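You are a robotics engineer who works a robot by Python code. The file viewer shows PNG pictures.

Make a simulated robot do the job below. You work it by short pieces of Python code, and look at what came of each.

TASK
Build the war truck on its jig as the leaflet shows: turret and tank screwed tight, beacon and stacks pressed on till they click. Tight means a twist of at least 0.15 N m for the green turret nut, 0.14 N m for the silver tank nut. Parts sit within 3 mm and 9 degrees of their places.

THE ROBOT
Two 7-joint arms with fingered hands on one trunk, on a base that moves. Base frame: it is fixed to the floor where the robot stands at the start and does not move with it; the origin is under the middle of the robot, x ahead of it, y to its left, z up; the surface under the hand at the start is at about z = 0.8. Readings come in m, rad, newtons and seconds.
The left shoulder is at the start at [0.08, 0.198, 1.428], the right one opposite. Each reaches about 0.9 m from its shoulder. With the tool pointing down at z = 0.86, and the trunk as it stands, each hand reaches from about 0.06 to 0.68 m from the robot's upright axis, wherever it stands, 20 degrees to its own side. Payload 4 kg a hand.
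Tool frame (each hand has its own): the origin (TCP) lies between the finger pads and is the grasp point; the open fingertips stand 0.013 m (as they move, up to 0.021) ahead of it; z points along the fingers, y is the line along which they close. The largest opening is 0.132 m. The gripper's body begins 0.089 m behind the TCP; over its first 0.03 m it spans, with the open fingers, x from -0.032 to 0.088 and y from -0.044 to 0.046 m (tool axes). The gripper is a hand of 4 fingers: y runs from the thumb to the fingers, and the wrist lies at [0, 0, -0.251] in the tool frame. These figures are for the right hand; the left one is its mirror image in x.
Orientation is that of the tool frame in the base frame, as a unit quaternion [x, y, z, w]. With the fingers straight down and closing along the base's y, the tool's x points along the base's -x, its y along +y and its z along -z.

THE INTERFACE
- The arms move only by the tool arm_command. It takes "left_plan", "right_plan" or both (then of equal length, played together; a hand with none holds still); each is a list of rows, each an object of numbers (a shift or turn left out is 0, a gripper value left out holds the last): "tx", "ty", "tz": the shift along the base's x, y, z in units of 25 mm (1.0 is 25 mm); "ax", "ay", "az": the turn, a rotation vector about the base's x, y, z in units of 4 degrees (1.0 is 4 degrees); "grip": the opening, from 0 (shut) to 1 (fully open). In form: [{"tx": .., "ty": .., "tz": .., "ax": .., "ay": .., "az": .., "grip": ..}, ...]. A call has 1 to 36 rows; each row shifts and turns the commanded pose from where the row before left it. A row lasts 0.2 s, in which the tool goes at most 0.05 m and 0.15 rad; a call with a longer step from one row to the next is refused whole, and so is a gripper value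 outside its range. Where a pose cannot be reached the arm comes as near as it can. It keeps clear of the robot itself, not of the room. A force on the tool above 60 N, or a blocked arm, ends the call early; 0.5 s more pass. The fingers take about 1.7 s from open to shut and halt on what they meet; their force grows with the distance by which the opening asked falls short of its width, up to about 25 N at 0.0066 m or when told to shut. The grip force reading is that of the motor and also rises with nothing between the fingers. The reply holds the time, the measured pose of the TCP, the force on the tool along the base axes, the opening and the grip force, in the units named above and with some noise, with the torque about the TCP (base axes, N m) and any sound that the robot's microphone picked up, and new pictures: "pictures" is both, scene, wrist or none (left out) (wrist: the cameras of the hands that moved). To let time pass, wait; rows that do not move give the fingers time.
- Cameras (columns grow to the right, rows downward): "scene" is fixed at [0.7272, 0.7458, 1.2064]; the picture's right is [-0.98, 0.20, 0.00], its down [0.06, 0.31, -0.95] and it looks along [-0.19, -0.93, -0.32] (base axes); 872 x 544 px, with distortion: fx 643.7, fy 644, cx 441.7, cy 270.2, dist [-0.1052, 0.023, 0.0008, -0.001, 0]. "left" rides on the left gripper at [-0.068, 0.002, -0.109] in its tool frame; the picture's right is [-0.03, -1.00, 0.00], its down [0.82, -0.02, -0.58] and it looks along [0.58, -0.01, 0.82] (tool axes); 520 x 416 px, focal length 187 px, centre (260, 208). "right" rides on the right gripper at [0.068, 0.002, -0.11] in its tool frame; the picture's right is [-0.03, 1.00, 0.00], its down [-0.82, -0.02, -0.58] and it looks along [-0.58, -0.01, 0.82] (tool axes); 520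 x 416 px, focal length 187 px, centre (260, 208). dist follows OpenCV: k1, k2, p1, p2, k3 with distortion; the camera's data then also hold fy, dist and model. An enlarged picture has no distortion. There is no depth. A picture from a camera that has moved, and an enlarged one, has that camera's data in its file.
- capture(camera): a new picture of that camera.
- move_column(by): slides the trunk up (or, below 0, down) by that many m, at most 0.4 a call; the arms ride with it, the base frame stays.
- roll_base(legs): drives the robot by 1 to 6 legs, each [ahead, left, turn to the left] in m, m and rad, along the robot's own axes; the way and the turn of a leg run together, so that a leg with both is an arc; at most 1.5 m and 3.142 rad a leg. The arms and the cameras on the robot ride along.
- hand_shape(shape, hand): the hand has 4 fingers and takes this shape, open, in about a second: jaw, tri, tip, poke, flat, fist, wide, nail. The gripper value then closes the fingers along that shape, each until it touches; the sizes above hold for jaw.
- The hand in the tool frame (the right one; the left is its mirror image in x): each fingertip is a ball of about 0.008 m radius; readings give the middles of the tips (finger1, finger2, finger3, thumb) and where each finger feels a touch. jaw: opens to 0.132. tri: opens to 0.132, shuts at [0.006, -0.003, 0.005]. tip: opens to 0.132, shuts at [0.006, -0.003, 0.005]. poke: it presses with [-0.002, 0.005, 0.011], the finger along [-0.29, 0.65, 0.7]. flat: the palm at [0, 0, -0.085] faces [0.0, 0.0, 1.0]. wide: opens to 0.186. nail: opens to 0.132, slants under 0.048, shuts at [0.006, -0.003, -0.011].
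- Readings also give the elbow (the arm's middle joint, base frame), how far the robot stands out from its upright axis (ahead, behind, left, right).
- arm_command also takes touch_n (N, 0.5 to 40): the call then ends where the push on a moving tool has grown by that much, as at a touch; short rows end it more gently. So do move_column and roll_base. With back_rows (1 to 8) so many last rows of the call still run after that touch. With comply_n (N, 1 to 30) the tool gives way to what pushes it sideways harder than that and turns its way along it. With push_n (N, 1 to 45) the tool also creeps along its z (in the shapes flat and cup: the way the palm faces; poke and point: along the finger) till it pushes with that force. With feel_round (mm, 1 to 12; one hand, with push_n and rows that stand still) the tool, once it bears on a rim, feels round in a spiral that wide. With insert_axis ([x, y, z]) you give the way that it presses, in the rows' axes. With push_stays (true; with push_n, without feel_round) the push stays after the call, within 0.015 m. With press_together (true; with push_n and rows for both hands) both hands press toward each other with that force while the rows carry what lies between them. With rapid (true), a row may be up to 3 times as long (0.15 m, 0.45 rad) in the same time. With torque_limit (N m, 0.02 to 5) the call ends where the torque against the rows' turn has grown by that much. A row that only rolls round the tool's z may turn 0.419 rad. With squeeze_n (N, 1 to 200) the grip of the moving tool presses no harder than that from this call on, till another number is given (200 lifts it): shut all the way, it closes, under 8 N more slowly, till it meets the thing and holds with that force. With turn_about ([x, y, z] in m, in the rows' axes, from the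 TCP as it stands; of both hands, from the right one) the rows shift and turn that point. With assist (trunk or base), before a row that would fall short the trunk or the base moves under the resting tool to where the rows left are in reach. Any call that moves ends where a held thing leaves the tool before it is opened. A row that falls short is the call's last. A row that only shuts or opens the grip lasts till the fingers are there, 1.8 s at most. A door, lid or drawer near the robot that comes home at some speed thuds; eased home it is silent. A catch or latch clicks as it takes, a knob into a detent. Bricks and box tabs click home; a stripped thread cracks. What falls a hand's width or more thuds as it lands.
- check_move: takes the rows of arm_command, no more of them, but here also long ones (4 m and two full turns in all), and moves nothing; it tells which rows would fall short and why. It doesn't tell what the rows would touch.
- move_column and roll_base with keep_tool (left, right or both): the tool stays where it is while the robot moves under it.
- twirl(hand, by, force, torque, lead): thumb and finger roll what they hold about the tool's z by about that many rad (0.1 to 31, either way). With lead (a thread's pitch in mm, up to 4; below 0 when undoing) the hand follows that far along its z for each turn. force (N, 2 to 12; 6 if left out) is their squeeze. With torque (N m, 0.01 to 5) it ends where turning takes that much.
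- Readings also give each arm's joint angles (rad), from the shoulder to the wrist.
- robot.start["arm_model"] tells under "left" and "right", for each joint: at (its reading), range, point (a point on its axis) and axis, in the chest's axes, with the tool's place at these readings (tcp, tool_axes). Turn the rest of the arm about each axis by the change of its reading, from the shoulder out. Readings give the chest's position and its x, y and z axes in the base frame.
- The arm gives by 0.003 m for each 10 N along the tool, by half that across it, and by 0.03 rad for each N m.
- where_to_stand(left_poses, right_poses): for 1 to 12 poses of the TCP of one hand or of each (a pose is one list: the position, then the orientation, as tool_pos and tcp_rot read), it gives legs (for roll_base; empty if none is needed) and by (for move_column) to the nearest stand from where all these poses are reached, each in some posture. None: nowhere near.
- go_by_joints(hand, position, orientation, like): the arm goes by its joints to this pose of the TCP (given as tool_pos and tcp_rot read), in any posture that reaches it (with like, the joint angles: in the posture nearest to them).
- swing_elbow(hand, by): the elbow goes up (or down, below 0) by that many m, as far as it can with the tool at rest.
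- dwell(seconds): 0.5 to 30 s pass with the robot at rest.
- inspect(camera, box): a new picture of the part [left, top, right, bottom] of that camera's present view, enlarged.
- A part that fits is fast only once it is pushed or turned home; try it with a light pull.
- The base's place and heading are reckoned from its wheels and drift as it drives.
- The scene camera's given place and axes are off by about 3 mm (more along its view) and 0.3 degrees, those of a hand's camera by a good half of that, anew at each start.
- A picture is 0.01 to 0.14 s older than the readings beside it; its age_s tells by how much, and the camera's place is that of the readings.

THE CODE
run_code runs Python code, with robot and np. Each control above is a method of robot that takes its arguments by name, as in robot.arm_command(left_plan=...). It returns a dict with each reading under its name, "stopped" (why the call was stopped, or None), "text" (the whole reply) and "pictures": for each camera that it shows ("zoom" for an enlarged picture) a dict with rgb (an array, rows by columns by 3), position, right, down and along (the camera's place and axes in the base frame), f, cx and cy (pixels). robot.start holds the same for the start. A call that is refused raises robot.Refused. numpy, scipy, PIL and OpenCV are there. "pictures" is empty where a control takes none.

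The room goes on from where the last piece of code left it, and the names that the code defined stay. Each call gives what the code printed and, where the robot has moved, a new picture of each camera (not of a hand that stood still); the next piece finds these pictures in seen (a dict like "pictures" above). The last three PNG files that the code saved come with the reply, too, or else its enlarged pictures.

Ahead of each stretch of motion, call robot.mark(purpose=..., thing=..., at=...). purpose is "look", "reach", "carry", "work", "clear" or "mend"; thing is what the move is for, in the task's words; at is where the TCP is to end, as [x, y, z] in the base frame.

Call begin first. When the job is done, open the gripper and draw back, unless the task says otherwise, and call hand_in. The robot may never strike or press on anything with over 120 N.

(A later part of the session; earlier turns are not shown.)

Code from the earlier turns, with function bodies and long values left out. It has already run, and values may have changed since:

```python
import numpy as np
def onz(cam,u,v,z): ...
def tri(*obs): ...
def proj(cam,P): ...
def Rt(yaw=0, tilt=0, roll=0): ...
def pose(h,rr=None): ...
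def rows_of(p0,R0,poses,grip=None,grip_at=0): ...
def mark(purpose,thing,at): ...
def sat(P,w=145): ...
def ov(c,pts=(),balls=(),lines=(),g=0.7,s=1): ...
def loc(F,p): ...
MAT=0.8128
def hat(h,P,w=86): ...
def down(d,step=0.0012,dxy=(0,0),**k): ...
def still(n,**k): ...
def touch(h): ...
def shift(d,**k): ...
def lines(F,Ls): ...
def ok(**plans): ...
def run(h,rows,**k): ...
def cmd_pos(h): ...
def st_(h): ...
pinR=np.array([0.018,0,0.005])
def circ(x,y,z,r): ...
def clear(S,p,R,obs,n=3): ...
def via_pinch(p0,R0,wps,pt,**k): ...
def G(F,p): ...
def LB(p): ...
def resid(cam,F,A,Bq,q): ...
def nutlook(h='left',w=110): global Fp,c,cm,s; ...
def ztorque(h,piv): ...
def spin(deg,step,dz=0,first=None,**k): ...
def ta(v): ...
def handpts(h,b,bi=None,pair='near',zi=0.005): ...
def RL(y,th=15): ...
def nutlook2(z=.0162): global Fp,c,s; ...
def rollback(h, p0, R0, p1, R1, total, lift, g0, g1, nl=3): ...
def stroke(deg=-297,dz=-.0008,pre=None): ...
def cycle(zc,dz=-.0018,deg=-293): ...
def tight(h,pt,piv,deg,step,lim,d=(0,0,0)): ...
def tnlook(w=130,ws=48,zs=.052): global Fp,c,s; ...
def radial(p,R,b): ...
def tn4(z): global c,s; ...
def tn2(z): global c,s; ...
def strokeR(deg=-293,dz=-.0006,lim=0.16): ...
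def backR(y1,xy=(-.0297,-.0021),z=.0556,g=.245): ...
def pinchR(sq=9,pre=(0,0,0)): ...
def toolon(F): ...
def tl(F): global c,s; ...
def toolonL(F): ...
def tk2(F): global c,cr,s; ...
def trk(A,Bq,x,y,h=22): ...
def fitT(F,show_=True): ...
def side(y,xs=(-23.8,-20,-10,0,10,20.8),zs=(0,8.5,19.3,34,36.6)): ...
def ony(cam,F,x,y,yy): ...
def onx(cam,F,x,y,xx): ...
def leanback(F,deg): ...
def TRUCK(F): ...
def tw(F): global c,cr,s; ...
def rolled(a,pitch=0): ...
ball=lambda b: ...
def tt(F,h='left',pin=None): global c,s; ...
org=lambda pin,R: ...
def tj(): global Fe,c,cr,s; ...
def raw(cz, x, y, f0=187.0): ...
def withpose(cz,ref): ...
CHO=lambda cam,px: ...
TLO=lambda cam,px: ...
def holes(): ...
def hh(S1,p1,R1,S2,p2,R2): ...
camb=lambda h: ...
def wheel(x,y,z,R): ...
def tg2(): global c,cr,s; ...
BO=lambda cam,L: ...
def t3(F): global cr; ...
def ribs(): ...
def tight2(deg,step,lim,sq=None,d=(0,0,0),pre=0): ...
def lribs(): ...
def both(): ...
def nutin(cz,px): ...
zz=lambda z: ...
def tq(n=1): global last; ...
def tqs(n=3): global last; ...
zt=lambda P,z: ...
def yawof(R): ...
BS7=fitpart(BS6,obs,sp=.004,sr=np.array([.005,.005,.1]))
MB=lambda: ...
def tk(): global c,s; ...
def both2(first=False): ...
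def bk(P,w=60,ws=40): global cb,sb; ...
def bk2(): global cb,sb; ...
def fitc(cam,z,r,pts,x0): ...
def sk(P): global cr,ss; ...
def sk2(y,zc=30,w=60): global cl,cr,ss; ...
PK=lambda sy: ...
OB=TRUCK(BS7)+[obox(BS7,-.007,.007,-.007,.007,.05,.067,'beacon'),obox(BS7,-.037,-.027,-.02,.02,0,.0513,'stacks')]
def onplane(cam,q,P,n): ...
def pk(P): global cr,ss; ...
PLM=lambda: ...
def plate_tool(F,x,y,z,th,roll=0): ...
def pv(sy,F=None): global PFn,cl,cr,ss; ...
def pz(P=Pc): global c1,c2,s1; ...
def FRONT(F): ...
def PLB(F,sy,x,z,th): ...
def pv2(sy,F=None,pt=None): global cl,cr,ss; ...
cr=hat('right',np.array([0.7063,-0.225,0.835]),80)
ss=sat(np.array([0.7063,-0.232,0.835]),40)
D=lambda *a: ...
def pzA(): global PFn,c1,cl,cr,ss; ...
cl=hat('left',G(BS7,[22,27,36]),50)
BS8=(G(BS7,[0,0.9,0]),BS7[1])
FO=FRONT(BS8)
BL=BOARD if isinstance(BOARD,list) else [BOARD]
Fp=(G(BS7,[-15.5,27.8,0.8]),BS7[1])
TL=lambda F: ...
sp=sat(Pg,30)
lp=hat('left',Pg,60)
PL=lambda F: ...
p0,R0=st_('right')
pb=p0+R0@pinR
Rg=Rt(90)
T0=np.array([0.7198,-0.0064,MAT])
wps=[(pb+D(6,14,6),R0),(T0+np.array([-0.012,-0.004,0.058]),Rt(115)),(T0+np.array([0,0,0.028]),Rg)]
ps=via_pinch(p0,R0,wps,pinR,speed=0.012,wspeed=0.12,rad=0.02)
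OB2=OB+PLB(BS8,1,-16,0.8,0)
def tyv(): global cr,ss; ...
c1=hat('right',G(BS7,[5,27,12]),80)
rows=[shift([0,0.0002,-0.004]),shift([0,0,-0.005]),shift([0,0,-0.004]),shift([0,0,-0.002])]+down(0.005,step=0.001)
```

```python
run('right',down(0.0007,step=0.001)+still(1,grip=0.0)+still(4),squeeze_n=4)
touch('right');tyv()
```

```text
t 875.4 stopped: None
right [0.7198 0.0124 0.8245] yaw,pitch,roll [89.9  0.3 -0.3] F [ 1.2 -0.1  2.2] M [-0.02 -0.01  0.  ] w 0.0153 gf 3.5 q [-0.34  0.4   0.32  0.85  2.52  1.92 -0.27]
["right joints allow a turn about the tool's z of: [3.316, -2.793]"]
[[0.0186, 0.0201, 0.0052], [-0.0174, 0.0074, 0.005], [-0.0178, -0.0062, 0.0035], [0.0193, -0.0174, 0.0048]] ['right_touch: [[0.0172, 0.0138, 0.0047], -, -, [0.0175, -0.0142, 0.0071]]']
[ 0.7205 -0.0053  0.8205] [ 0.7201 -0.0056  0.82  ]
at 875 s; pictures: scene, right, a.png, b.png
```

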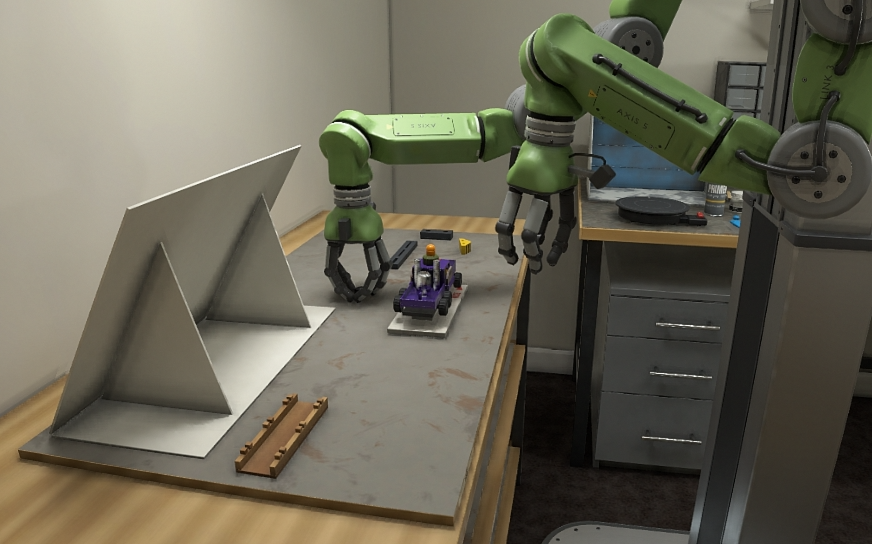

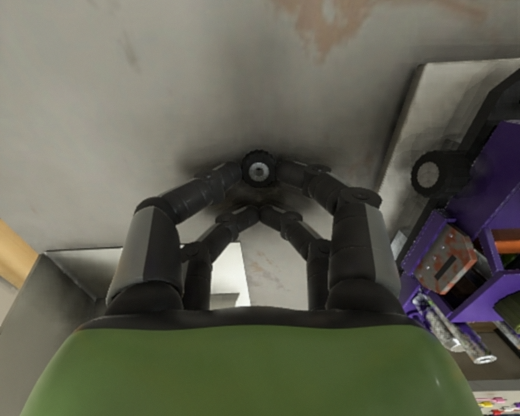

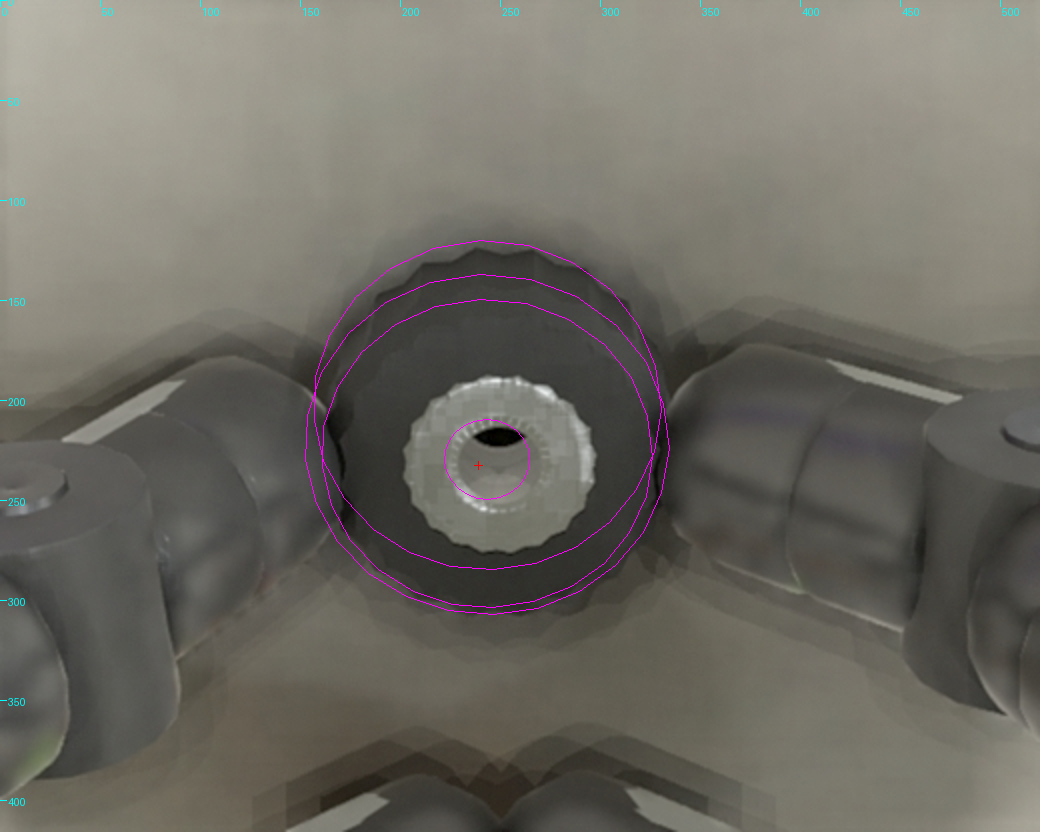

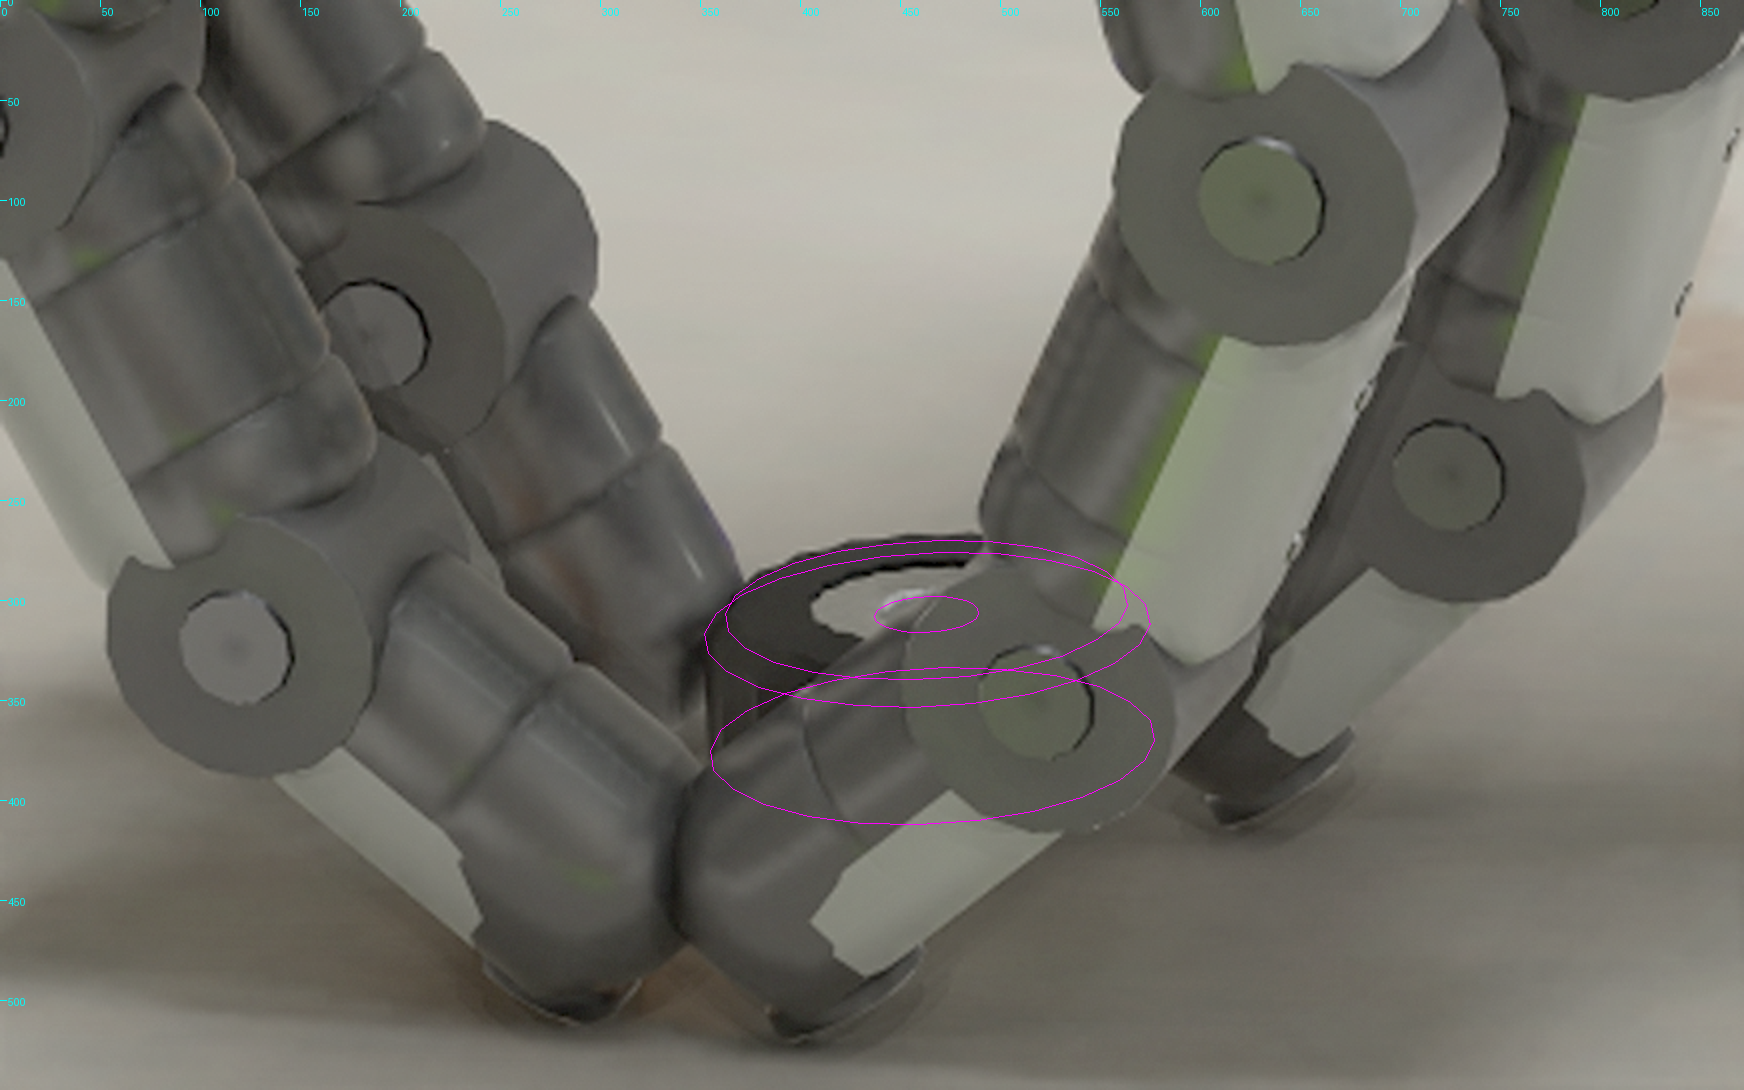

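```python
hp=onz(cr,499/2,464/2,MAT+.0093);HT=cr['tR'].T@(hp-cr['tp']);print(HT)
p0,R0=st_('right');pb=p0+R0@pinR
Rg=Rt(90);Ph=G(BS7,[-81.5,0.3+1.3,31])
wps=[(pb+[0,0,0.012],R0),(np.array([0.705,0.04,0.885]),Rg),(np.array([0.665,0.123,0.897]),Rg),(Ph+[0.012,0.001,0.007],Rg),(Ph,Rg)]
ps=[(p0+np.array([0,0,z]),R0) for z in(0.002,0.006)]
ps+=via_pinch(ps[-1][0],R0,wps,pinR,speed=0.02,wspeed=0.1,rad=[0.006,0.03,0.03,0.008])
S=handpts('right',.0195,.007,'near')+camb('right')+[(pinR+np.array([.008*np.cos(t),.008*np.sin(t),.0045]),.0048) for t in np.linspace(0,6.28,12)]
pl,Rl=pose('left');SL=handpts('left',.02)+camb('left')
for i,(p,R) in enumerate(ps): print(i,(p+R@pinR).round(4),clear(S,p,R,OB2,1),clear(S,p,R,BL,1),hh(S,p,R,SL,pl,Rl)[0])
rows=rows_of(p0,R0,ps);print(ok(right_plan=rows))
```

```text
[0.0188 0.0015 0.0034]
0 [ 0.7201 -0.0056  0.822 ] [(np.float64(32.2), 'fwheels', [18.0, 48.0, -34.0])] [(np.float64(29.4), 'standbase', [-18.0, -16.0, -0.0])] 261.9
1 [ 0.7201 -0.0056  0.826 ] [(np.float64(32.2), 'fwheels', [18.0, 48.0, -34.0])] [(np.float64(30.4), 'standbase', [-18.0, -16.0, -0.0])] 261.8
2 [ 0.7199 -0.005   0.8319] [(np.float64(32.4), 'fwheels', [18.0, 48.0, -34.0])] [(np.float64(32.0), 'standbase', [-18.0, -13.0, 1.0])] 261.2
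3 [0.717  0.0037 0.8428] [(np.float64(32.7), 'fwheels', [18.0, 48.0, -34.0])] [(np.float64(30.2), 'standbase', [-21.0, -13.0, 11.0])] 254.4
4 [0.7128 0.0164 0.8575] [(np.float64(37.8), 'fwheels', [18.0, 42.0, -20.0])] [(np.float64(35.3), 'board', [0.0, 0.0, -203.0])] 244.4
5 [0.7082 0.0296 0.8716] [(np.float64(42.2), 'roof', [18.0, 48.0, -34.0])] [(np.float64(36.3), 'board', [0.0, 0.0, -203.0])] 234.4
6 [0.702  0.0452 0.8822] [(np.float64(40.4), 'wheels', [18.0, 37.0, -6.0])] [(np.float64(39.5), 'board', [0.0, 0.0, -179.0])] 222.0
7 [0.6942 0.0625 0.8881] [(np.float64(34.6), 'stacks', [18.0, 46.0, -29.0])] [(np.float64(47.5), 'board', [0.0, 0.0, -179.0])] 207.6
8 [0.6856 0.0802 0.8908] [(np.float64(28.6), 'stacks', [18.0, 44.0, -25.0])] [(np.float64(56.2), 'board', [0.0, 0.0, -179.0])] 192.6
9 [0.677  0.098  0.8934] [(np.float64(29.7), 'stacks', [18.0, 42.0, -20.0])] [(np.float64(65.0), 'board', [0.0, 0.0, -179.0])] 178.0
10 [0.6646 0.1132 0.8952] [(np.float64(25.1), 'wheels', [21.0, 26.0, 11.0])] [(np.float64(77.5), 'board', [0.0, 0.0, -179.0])] 161.5
11 [0.6465 0.1208 0.8952] [(np.float64(17.8), 'tank', [18.0, 37.0, -6.0])] [(np.float64(95.5), 'board', [0.0, 0.0, -179.0])] 141.9
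12 [0.6267 0.1208 0.8938] [(np.float64(11.8), 'tank', [18.0, 25.0, 1.0])] [(np.float64(106.5), 'standbase', [18.0, -37.0, -6.0])] 123.0
13 [0.6069 0.1197 0.8921] [(np.float64(7.4), 'tank', [25.0, 4.0, 10.0])] [(np.float64(119.4), 'standbase', [18.0, -37.0, -6.0])] 104.8
14 [0.5935 0.1187 0.8875] [(np.float64(4.1), 'tank', [26.0, 0.0, 10.0])] [(np.float64(127.1), 'standbase', [18.0, -37.0, -6.0])] 92.7
15 [0.5883 0.1183 0.8845] [(np.float64(3.7), 'tank', [26.0, 0.0, 10.0])] [(np.float64(129.6), 'standbase', [18.0, -37.0, -6.0])] 88.1
True
at 875 s; pictures: scene
```

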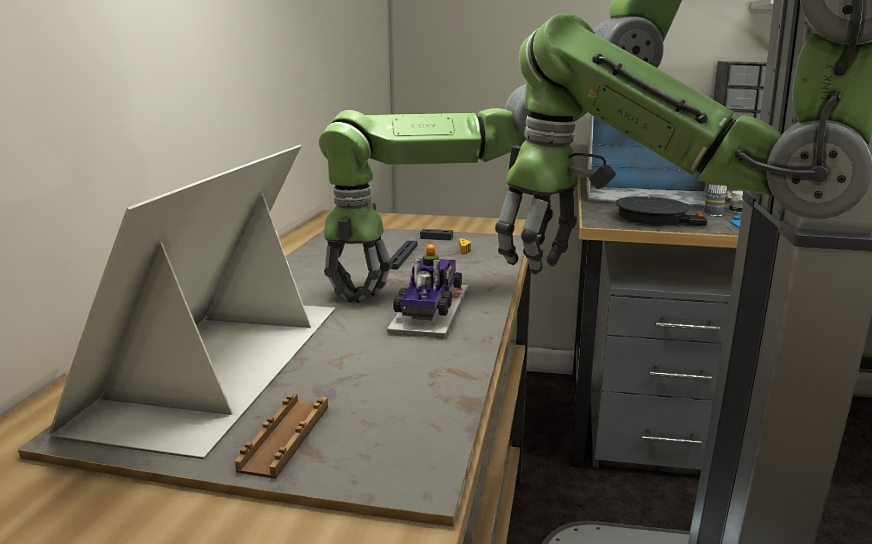

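```python
wps=[(pb+[0,0,0.012],R0),(np.array([0.705,0.04,0.885]),Rg),(np.array([0.665,0.127,0.897]),Rg),(Ph+[0.012,0.003,0.007],Rg),(Ph+[0,0.0008,0],Rg)]
ps=[(p0+np.array([0,0,z]),R0) for z in(0.002,0.006)]
ps+=via_pinch(ps[-1][0],R0,wps,pinR,speed=0.018,wspeed=0.1,rad=[0.006,0.03,0.03,0.008])
mark('carry','spare tyre',G(BS7,[-81.5,1.5,23])-Rg@pinR)
run('right',rows_of(p0,R0,ps)+still(1))
touch('right')
def tpv():
    global cr,ss,cl
    Pg=G(BS7,[-81.5,0,20])
    cr=hat('right',Pg,90);ss=sat(Pg,36);cl=hat('left',Pg,56)
    h=cr['tp']+cr['tR']@HT;Ft=(h-[0,0,.0093],np.eye(3))
    L=TL(Ft)+lines(BS7,circ(-.0815,0,.0168,.0015)+circ(-.0815,0,.0067,.0025))
    ov(cr,s=2,g=.6,lines=L).save('a.png');ov(ss,s=2,g=.5,lines=L).save('b.png');ov(cl,s=2,g=.5,lines=L).save('c.png');print('hole top',(loc(BS7,h)*1000).round(1))
tpv()
```

```text
t 879.3 stopped: None
right [0.5868 0.1367 0.89  ] yaw,pitch,roll [90.  -0.   0.3] F [-0.1  0.4  0. ] M [0.   0.   0.01] w 0.015 gf 4.1 q [-0.7   0.08  0.6   1.15  2.3   2.31 -0.14]
["right joints allow a turn about the tool's z of: [3.142, -2.967]"]
[[0.0186, 0.0201, 0.0052], [-0.0183, 0.0064, 0.0056], [-0.0186, -0.0059, 0.0051], [0.0193, -0.0174, 0.0048]] ['right_touch: [[0.0191, 0.0145, 0.0051], -, -, [0.0179, -0.0121, 0.0044]]']
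hole top [-81.8  -1.2  32.3]
at 879 s; pictures: scene, right, a.png, b.png, c.png
```

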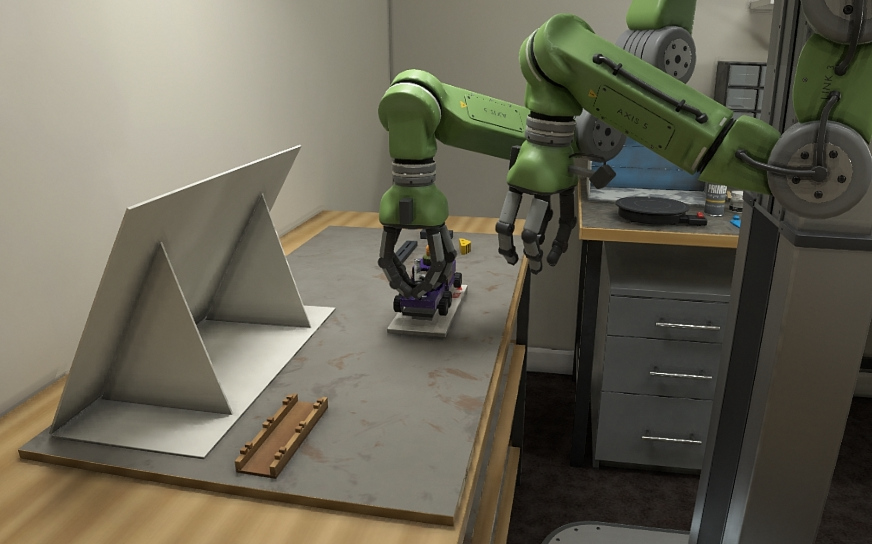

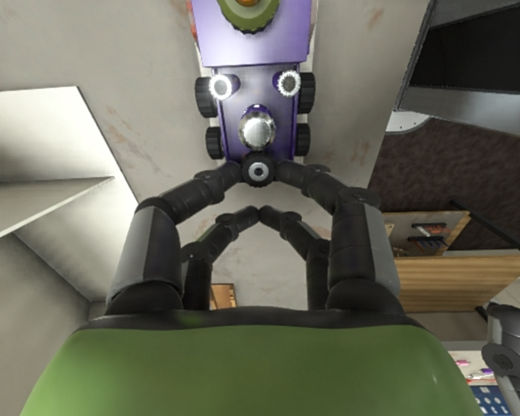

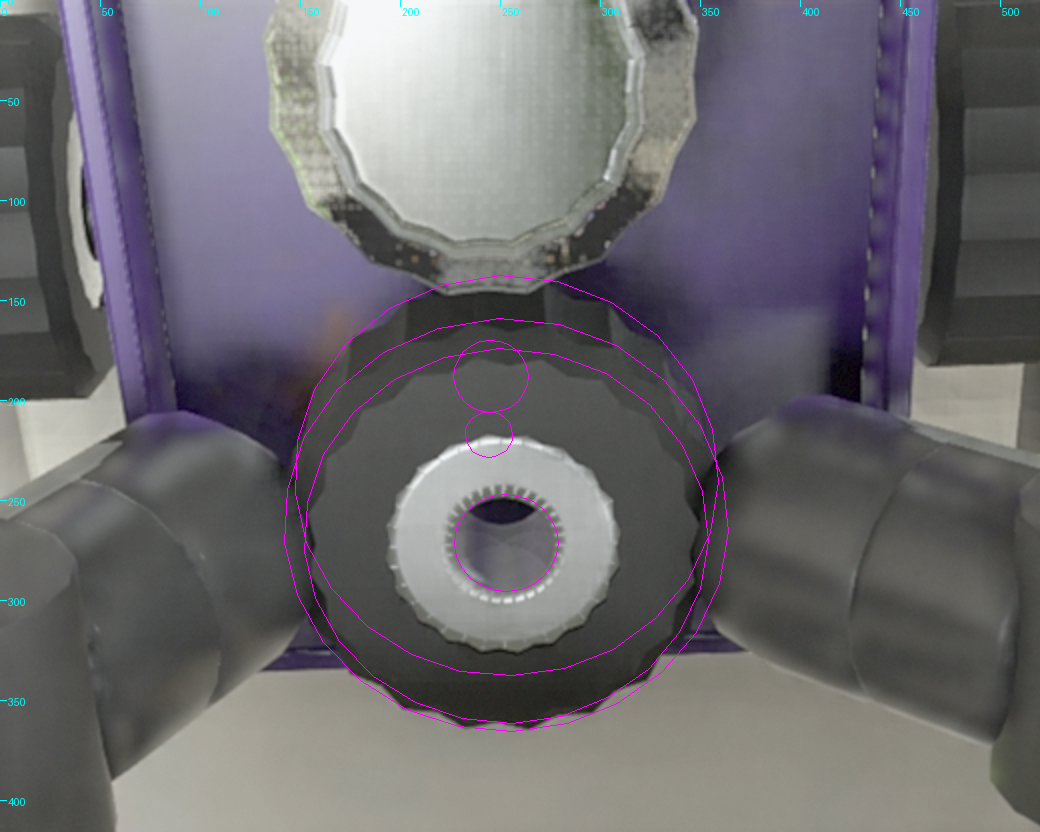

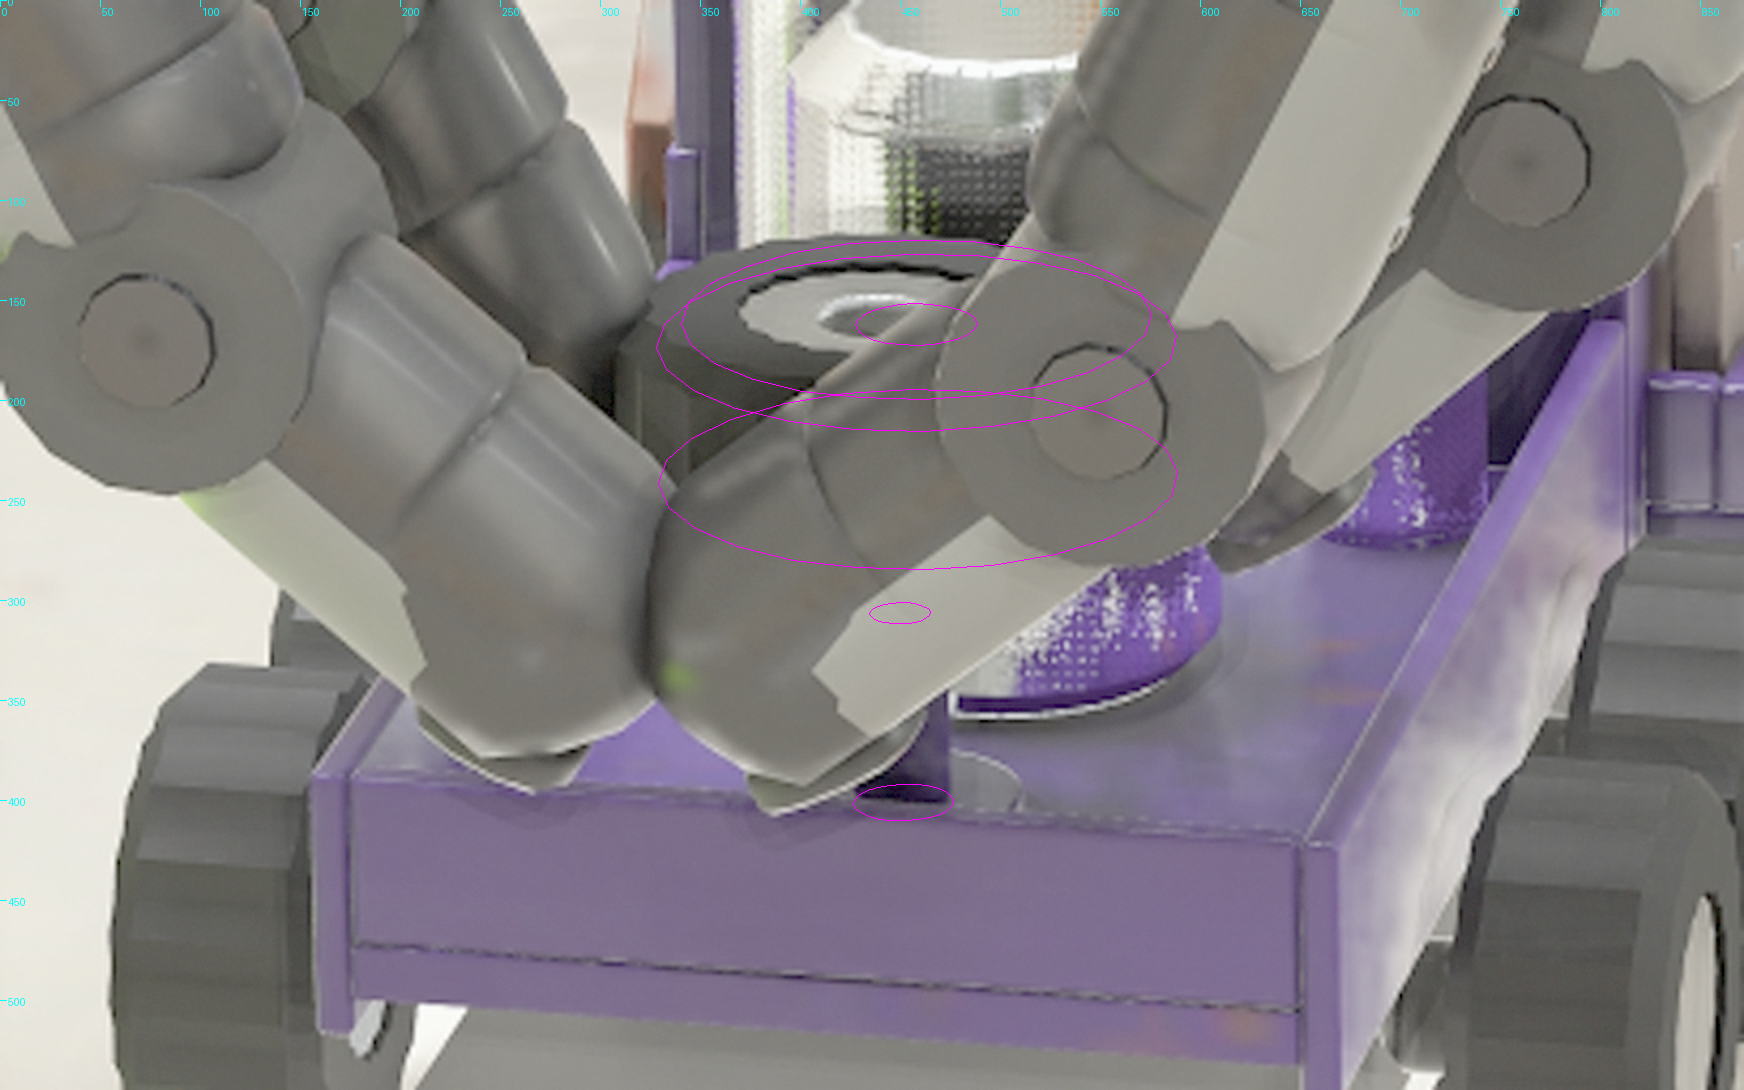

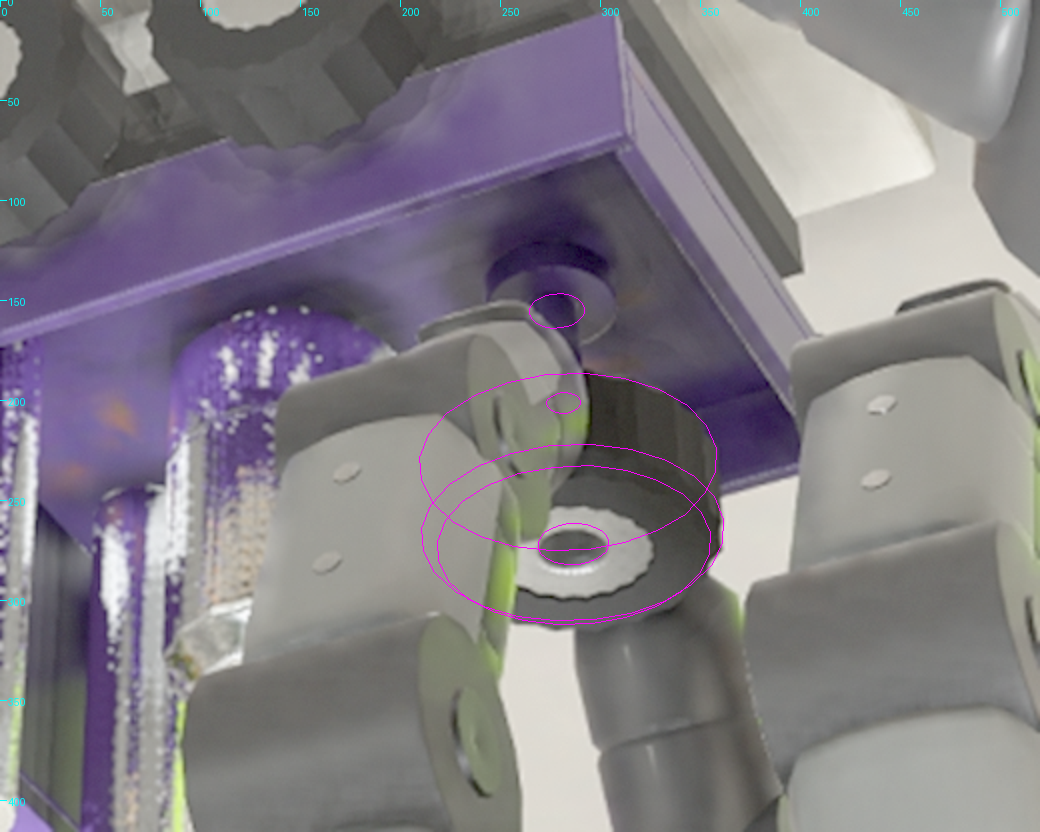

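```python
zt_=G(BS7,[0,0,13])[2]
for nm,(x,y) in dict(Lw=(122,400),Lw0=(62,0),Rw=(912,400),Rw0=(936,0),re1=(262,672),re2=(747,651)).items(): print(nm,(loc(BS7,onz(cr,x/2,y/2,zt_))*1000).round(1))
print('tank',(loc(BS7,onz(cr,481/2,82/2,G(BS7,[0,0,38.8])[2]))*1000).round(1))
h,e=tri((ss,873.5/2,312/2),(cl,572/2,550/2));print('hole',(loc(BS7,h)*1000).round(1),e)
g,e=tri((sp,901/2,577/2),(lp,557/2,419/2));print('peg',(loc(BS7,g)*1000).round(1),e)
for nm,(x,y) in dict(c1=(313,745),c2=(1341,818)).items(): print(nm,(loc(BS7,onz(sp,x/2,y/2,zt_))*1000).round(1))
for nm,(x,y) in dict(c1=(619,166),c2=(823,470)).items(): print(nm,(loc(BS7,onz(lp,x/2,y/2,zt_))*1000).round(1))
for nm,(x,y) in dict(c1=(623,133)).items(): print(nm,(loc(BS7,onz(cl,x/2,y/2,zt_))*1000).round(1))
```

```text
Lw [-79.9  23.6  13.5]
Lw0 [-55.8  23.8  13.4]
Rw [-81.3 -27.2  13.2]
Rw0 [-57.3 -26.7  13.1]
re1 [-99.7  16.5  13.5]
re2 [-99.1 -17.2  13.4]
tank [-54.8  -0.9  39. ]
hole [-80.9   0.9  31.9] [0.0006, 0.0006]
peg [-81.   -0.1  16.7] [0.0003, 0.0003]
c1 [-100.    25.3   13.6]
c2 [-99.5 -26.2  13.3]
c1 [-99.  -27.8  13.3]
c2 [-99.8  22.4  13.6]
c1 [-98.7 -27.4  13.3]
at 879 s; pictures: none, as the robot has not moved
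```

```python
run('right',[shift(D(0.2,-0.5,-2)),shift(D(0.2,0,-2))]+still(1),touch_n=1.5)
tpv()
for nm,P in dict(Lw=[-80,25.4,13.3],Rw=[-80,-25.4,13.3],re=[-99.8,17,13.3],re2=[-99.8,-17,13.3]).items(): print(nm,(proj(cr,G(BS7,P))*2).round())
```

```text
t 880.1 stopped: None
right [0.5883 0.1372 0.886 ] yaw,pitch,roll [90.  -0.   0.3] F [ 0.6 -0.2 -0.3] M [ 0.01  0.04 -0.01] w 0.015 gf 4.2 q [-0.7   0.09  0.59  1.15  2.3   2.3  -0.13]
["right joints allow a turn about the tool's z of: [3.142, -2.967]"]
hole top [-81.2   0.   29.7]
Lw [ 97. 391.]
Rw [897. 369.]
re [259. 662.]
re2 [753. 650.]
at 880 s; pictures: scene, a.png, b.png, c.png
```

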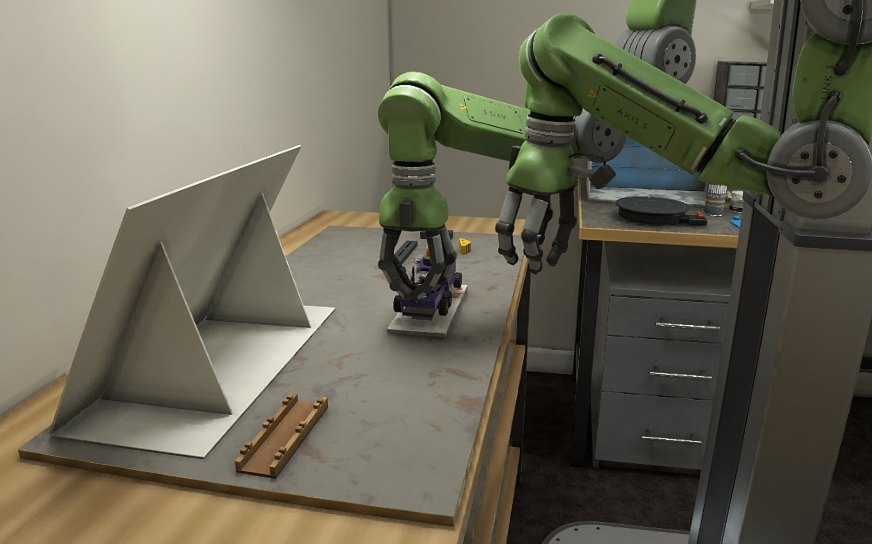

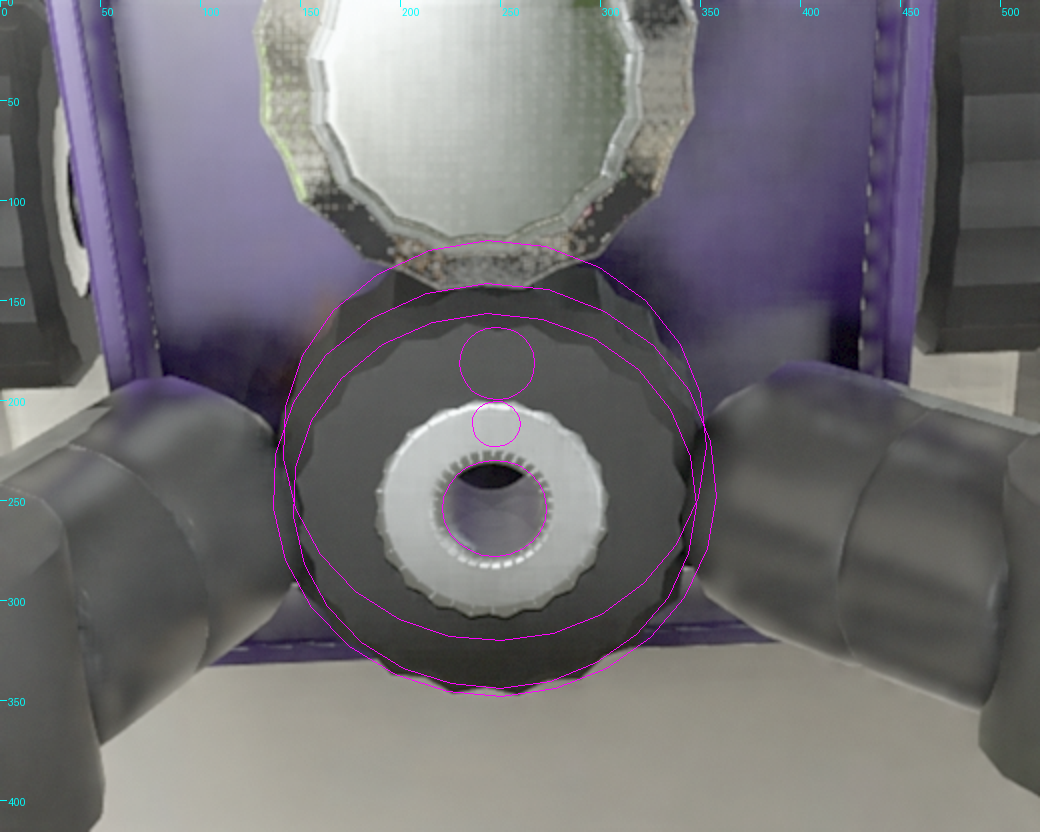

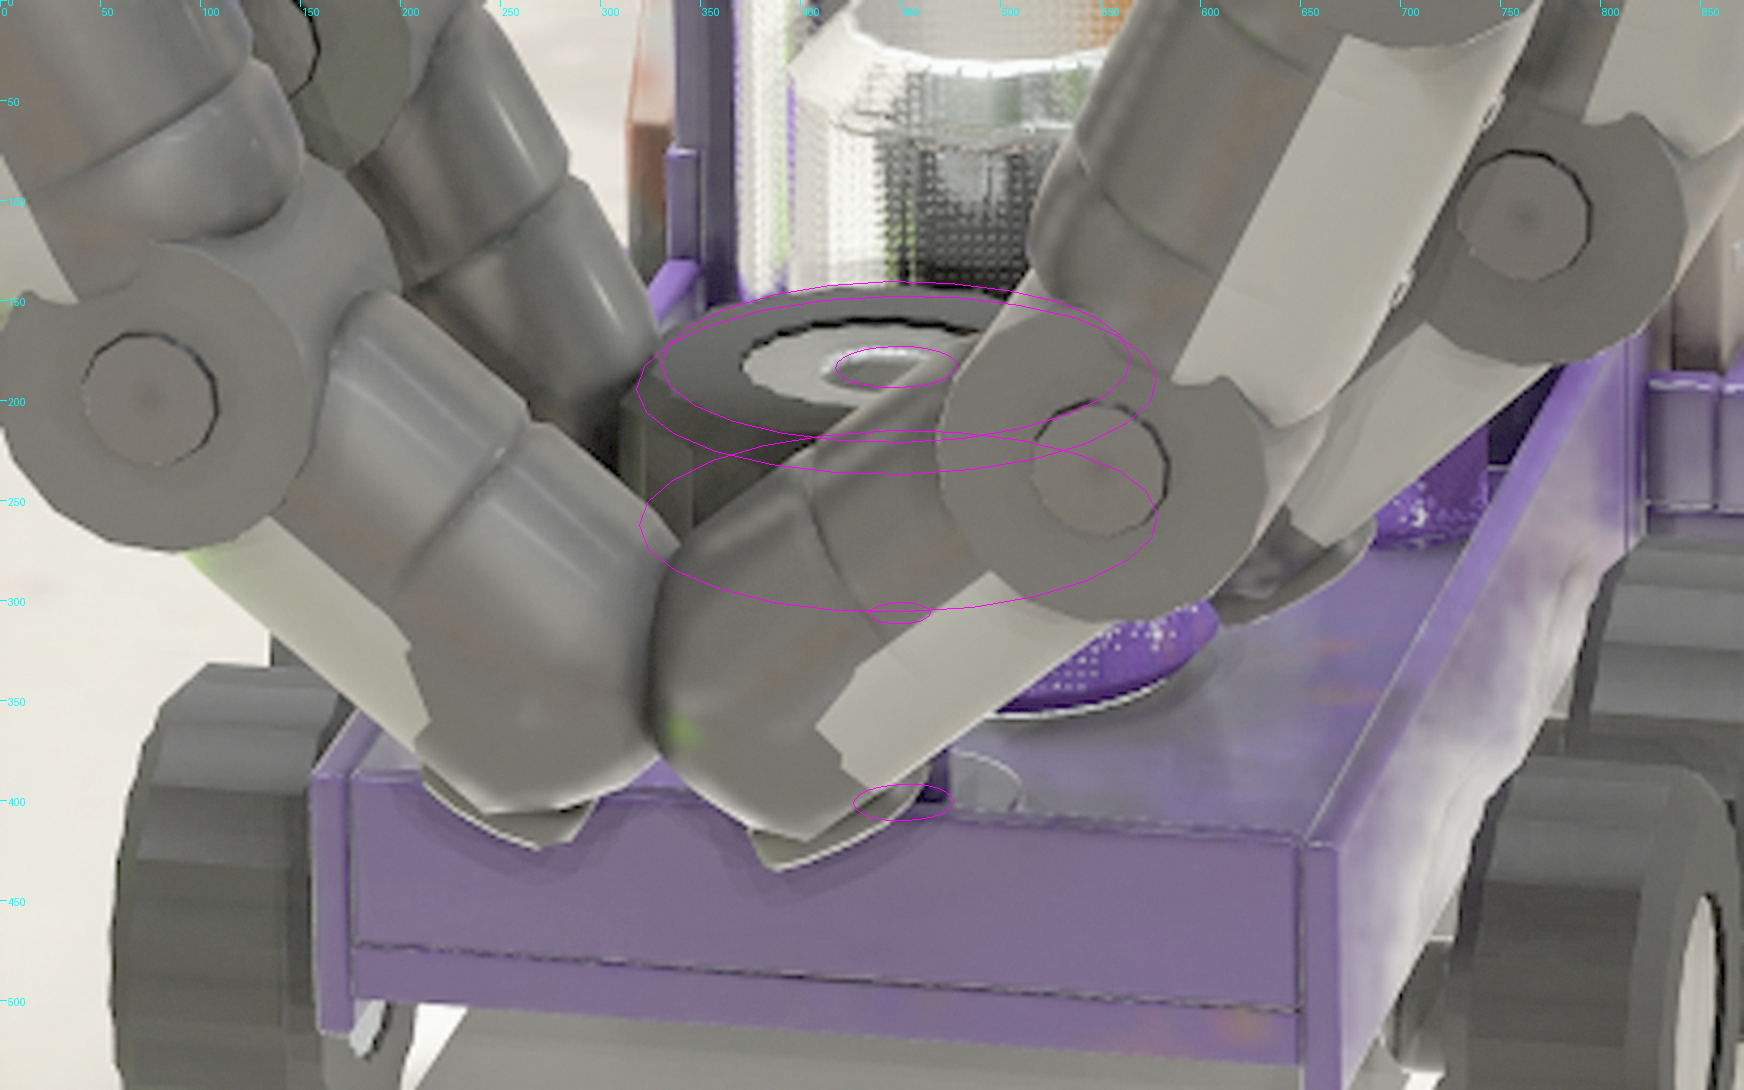

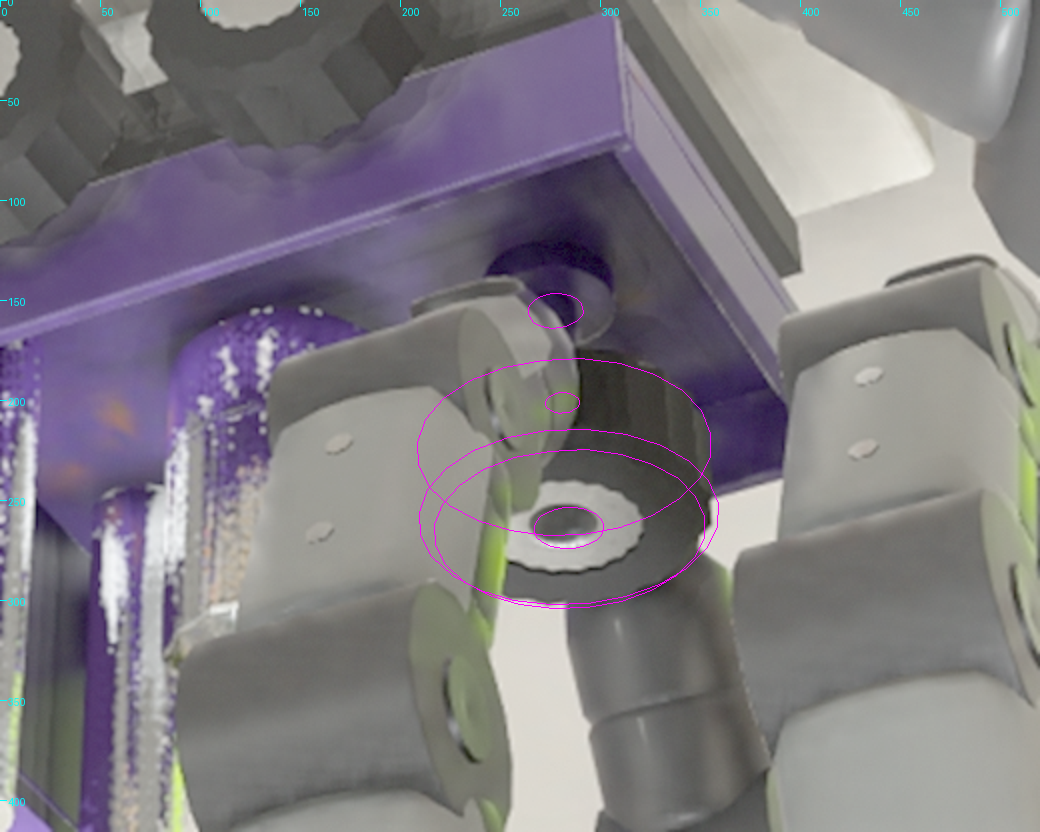

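```python
run('right',[shift(D(0,-0.9,-1.2)),shift(D(0,0,-1.6)),shift(D(0,0,-1.6)),shift(D(0,0,-1.3)),shift(D(0,0,-1.0))]+still(1),touch_n=1.5)
touch('right');tpv()
for nm,P in dict(Lw=[-80,25.4,13.3],Rw=[-80,-25.4,13.3],re=[-99.8,17,13.3],re2=[-99.8,-17,13.3]).items(): print(nm,(proj(cr,G(BS7,P))*2).round())
```

```text
t 881.6 stopped: None
right [0.5872 0.1368 0.8797] yaw,pitch,roll [90.  -0.   0.3] F [ 0.8  0.6 -0.3] M [0.01 0.01 0.01] w 0.0149 gf 4.4 q [-0.7   0.09  0.57  1.15  2.32  2.27 -0.12]
["right joints allow a turn about the tool's z of: [3.142, -2.967]"]
[[0.0186, 0.0201, 0.0052], [-0.0183, 0.0064, 0.0056], [-0.0186, -0.0059, 0.0051], [0.0193, -0.0174, 0.0048]] ['right_touch: [[0.0189, 0.014, 0.0052], -, -, [0.0184, -0.0117, 0.0055]]']
hole top [-81.1  -1.2  22.8]
Lw [ 83. 390.]
Rw [917. 369.]
re [254. 668.]
re2 [767. 656.]
at 882 s; pictures: scene, right, a.png, b.png, c.png
```

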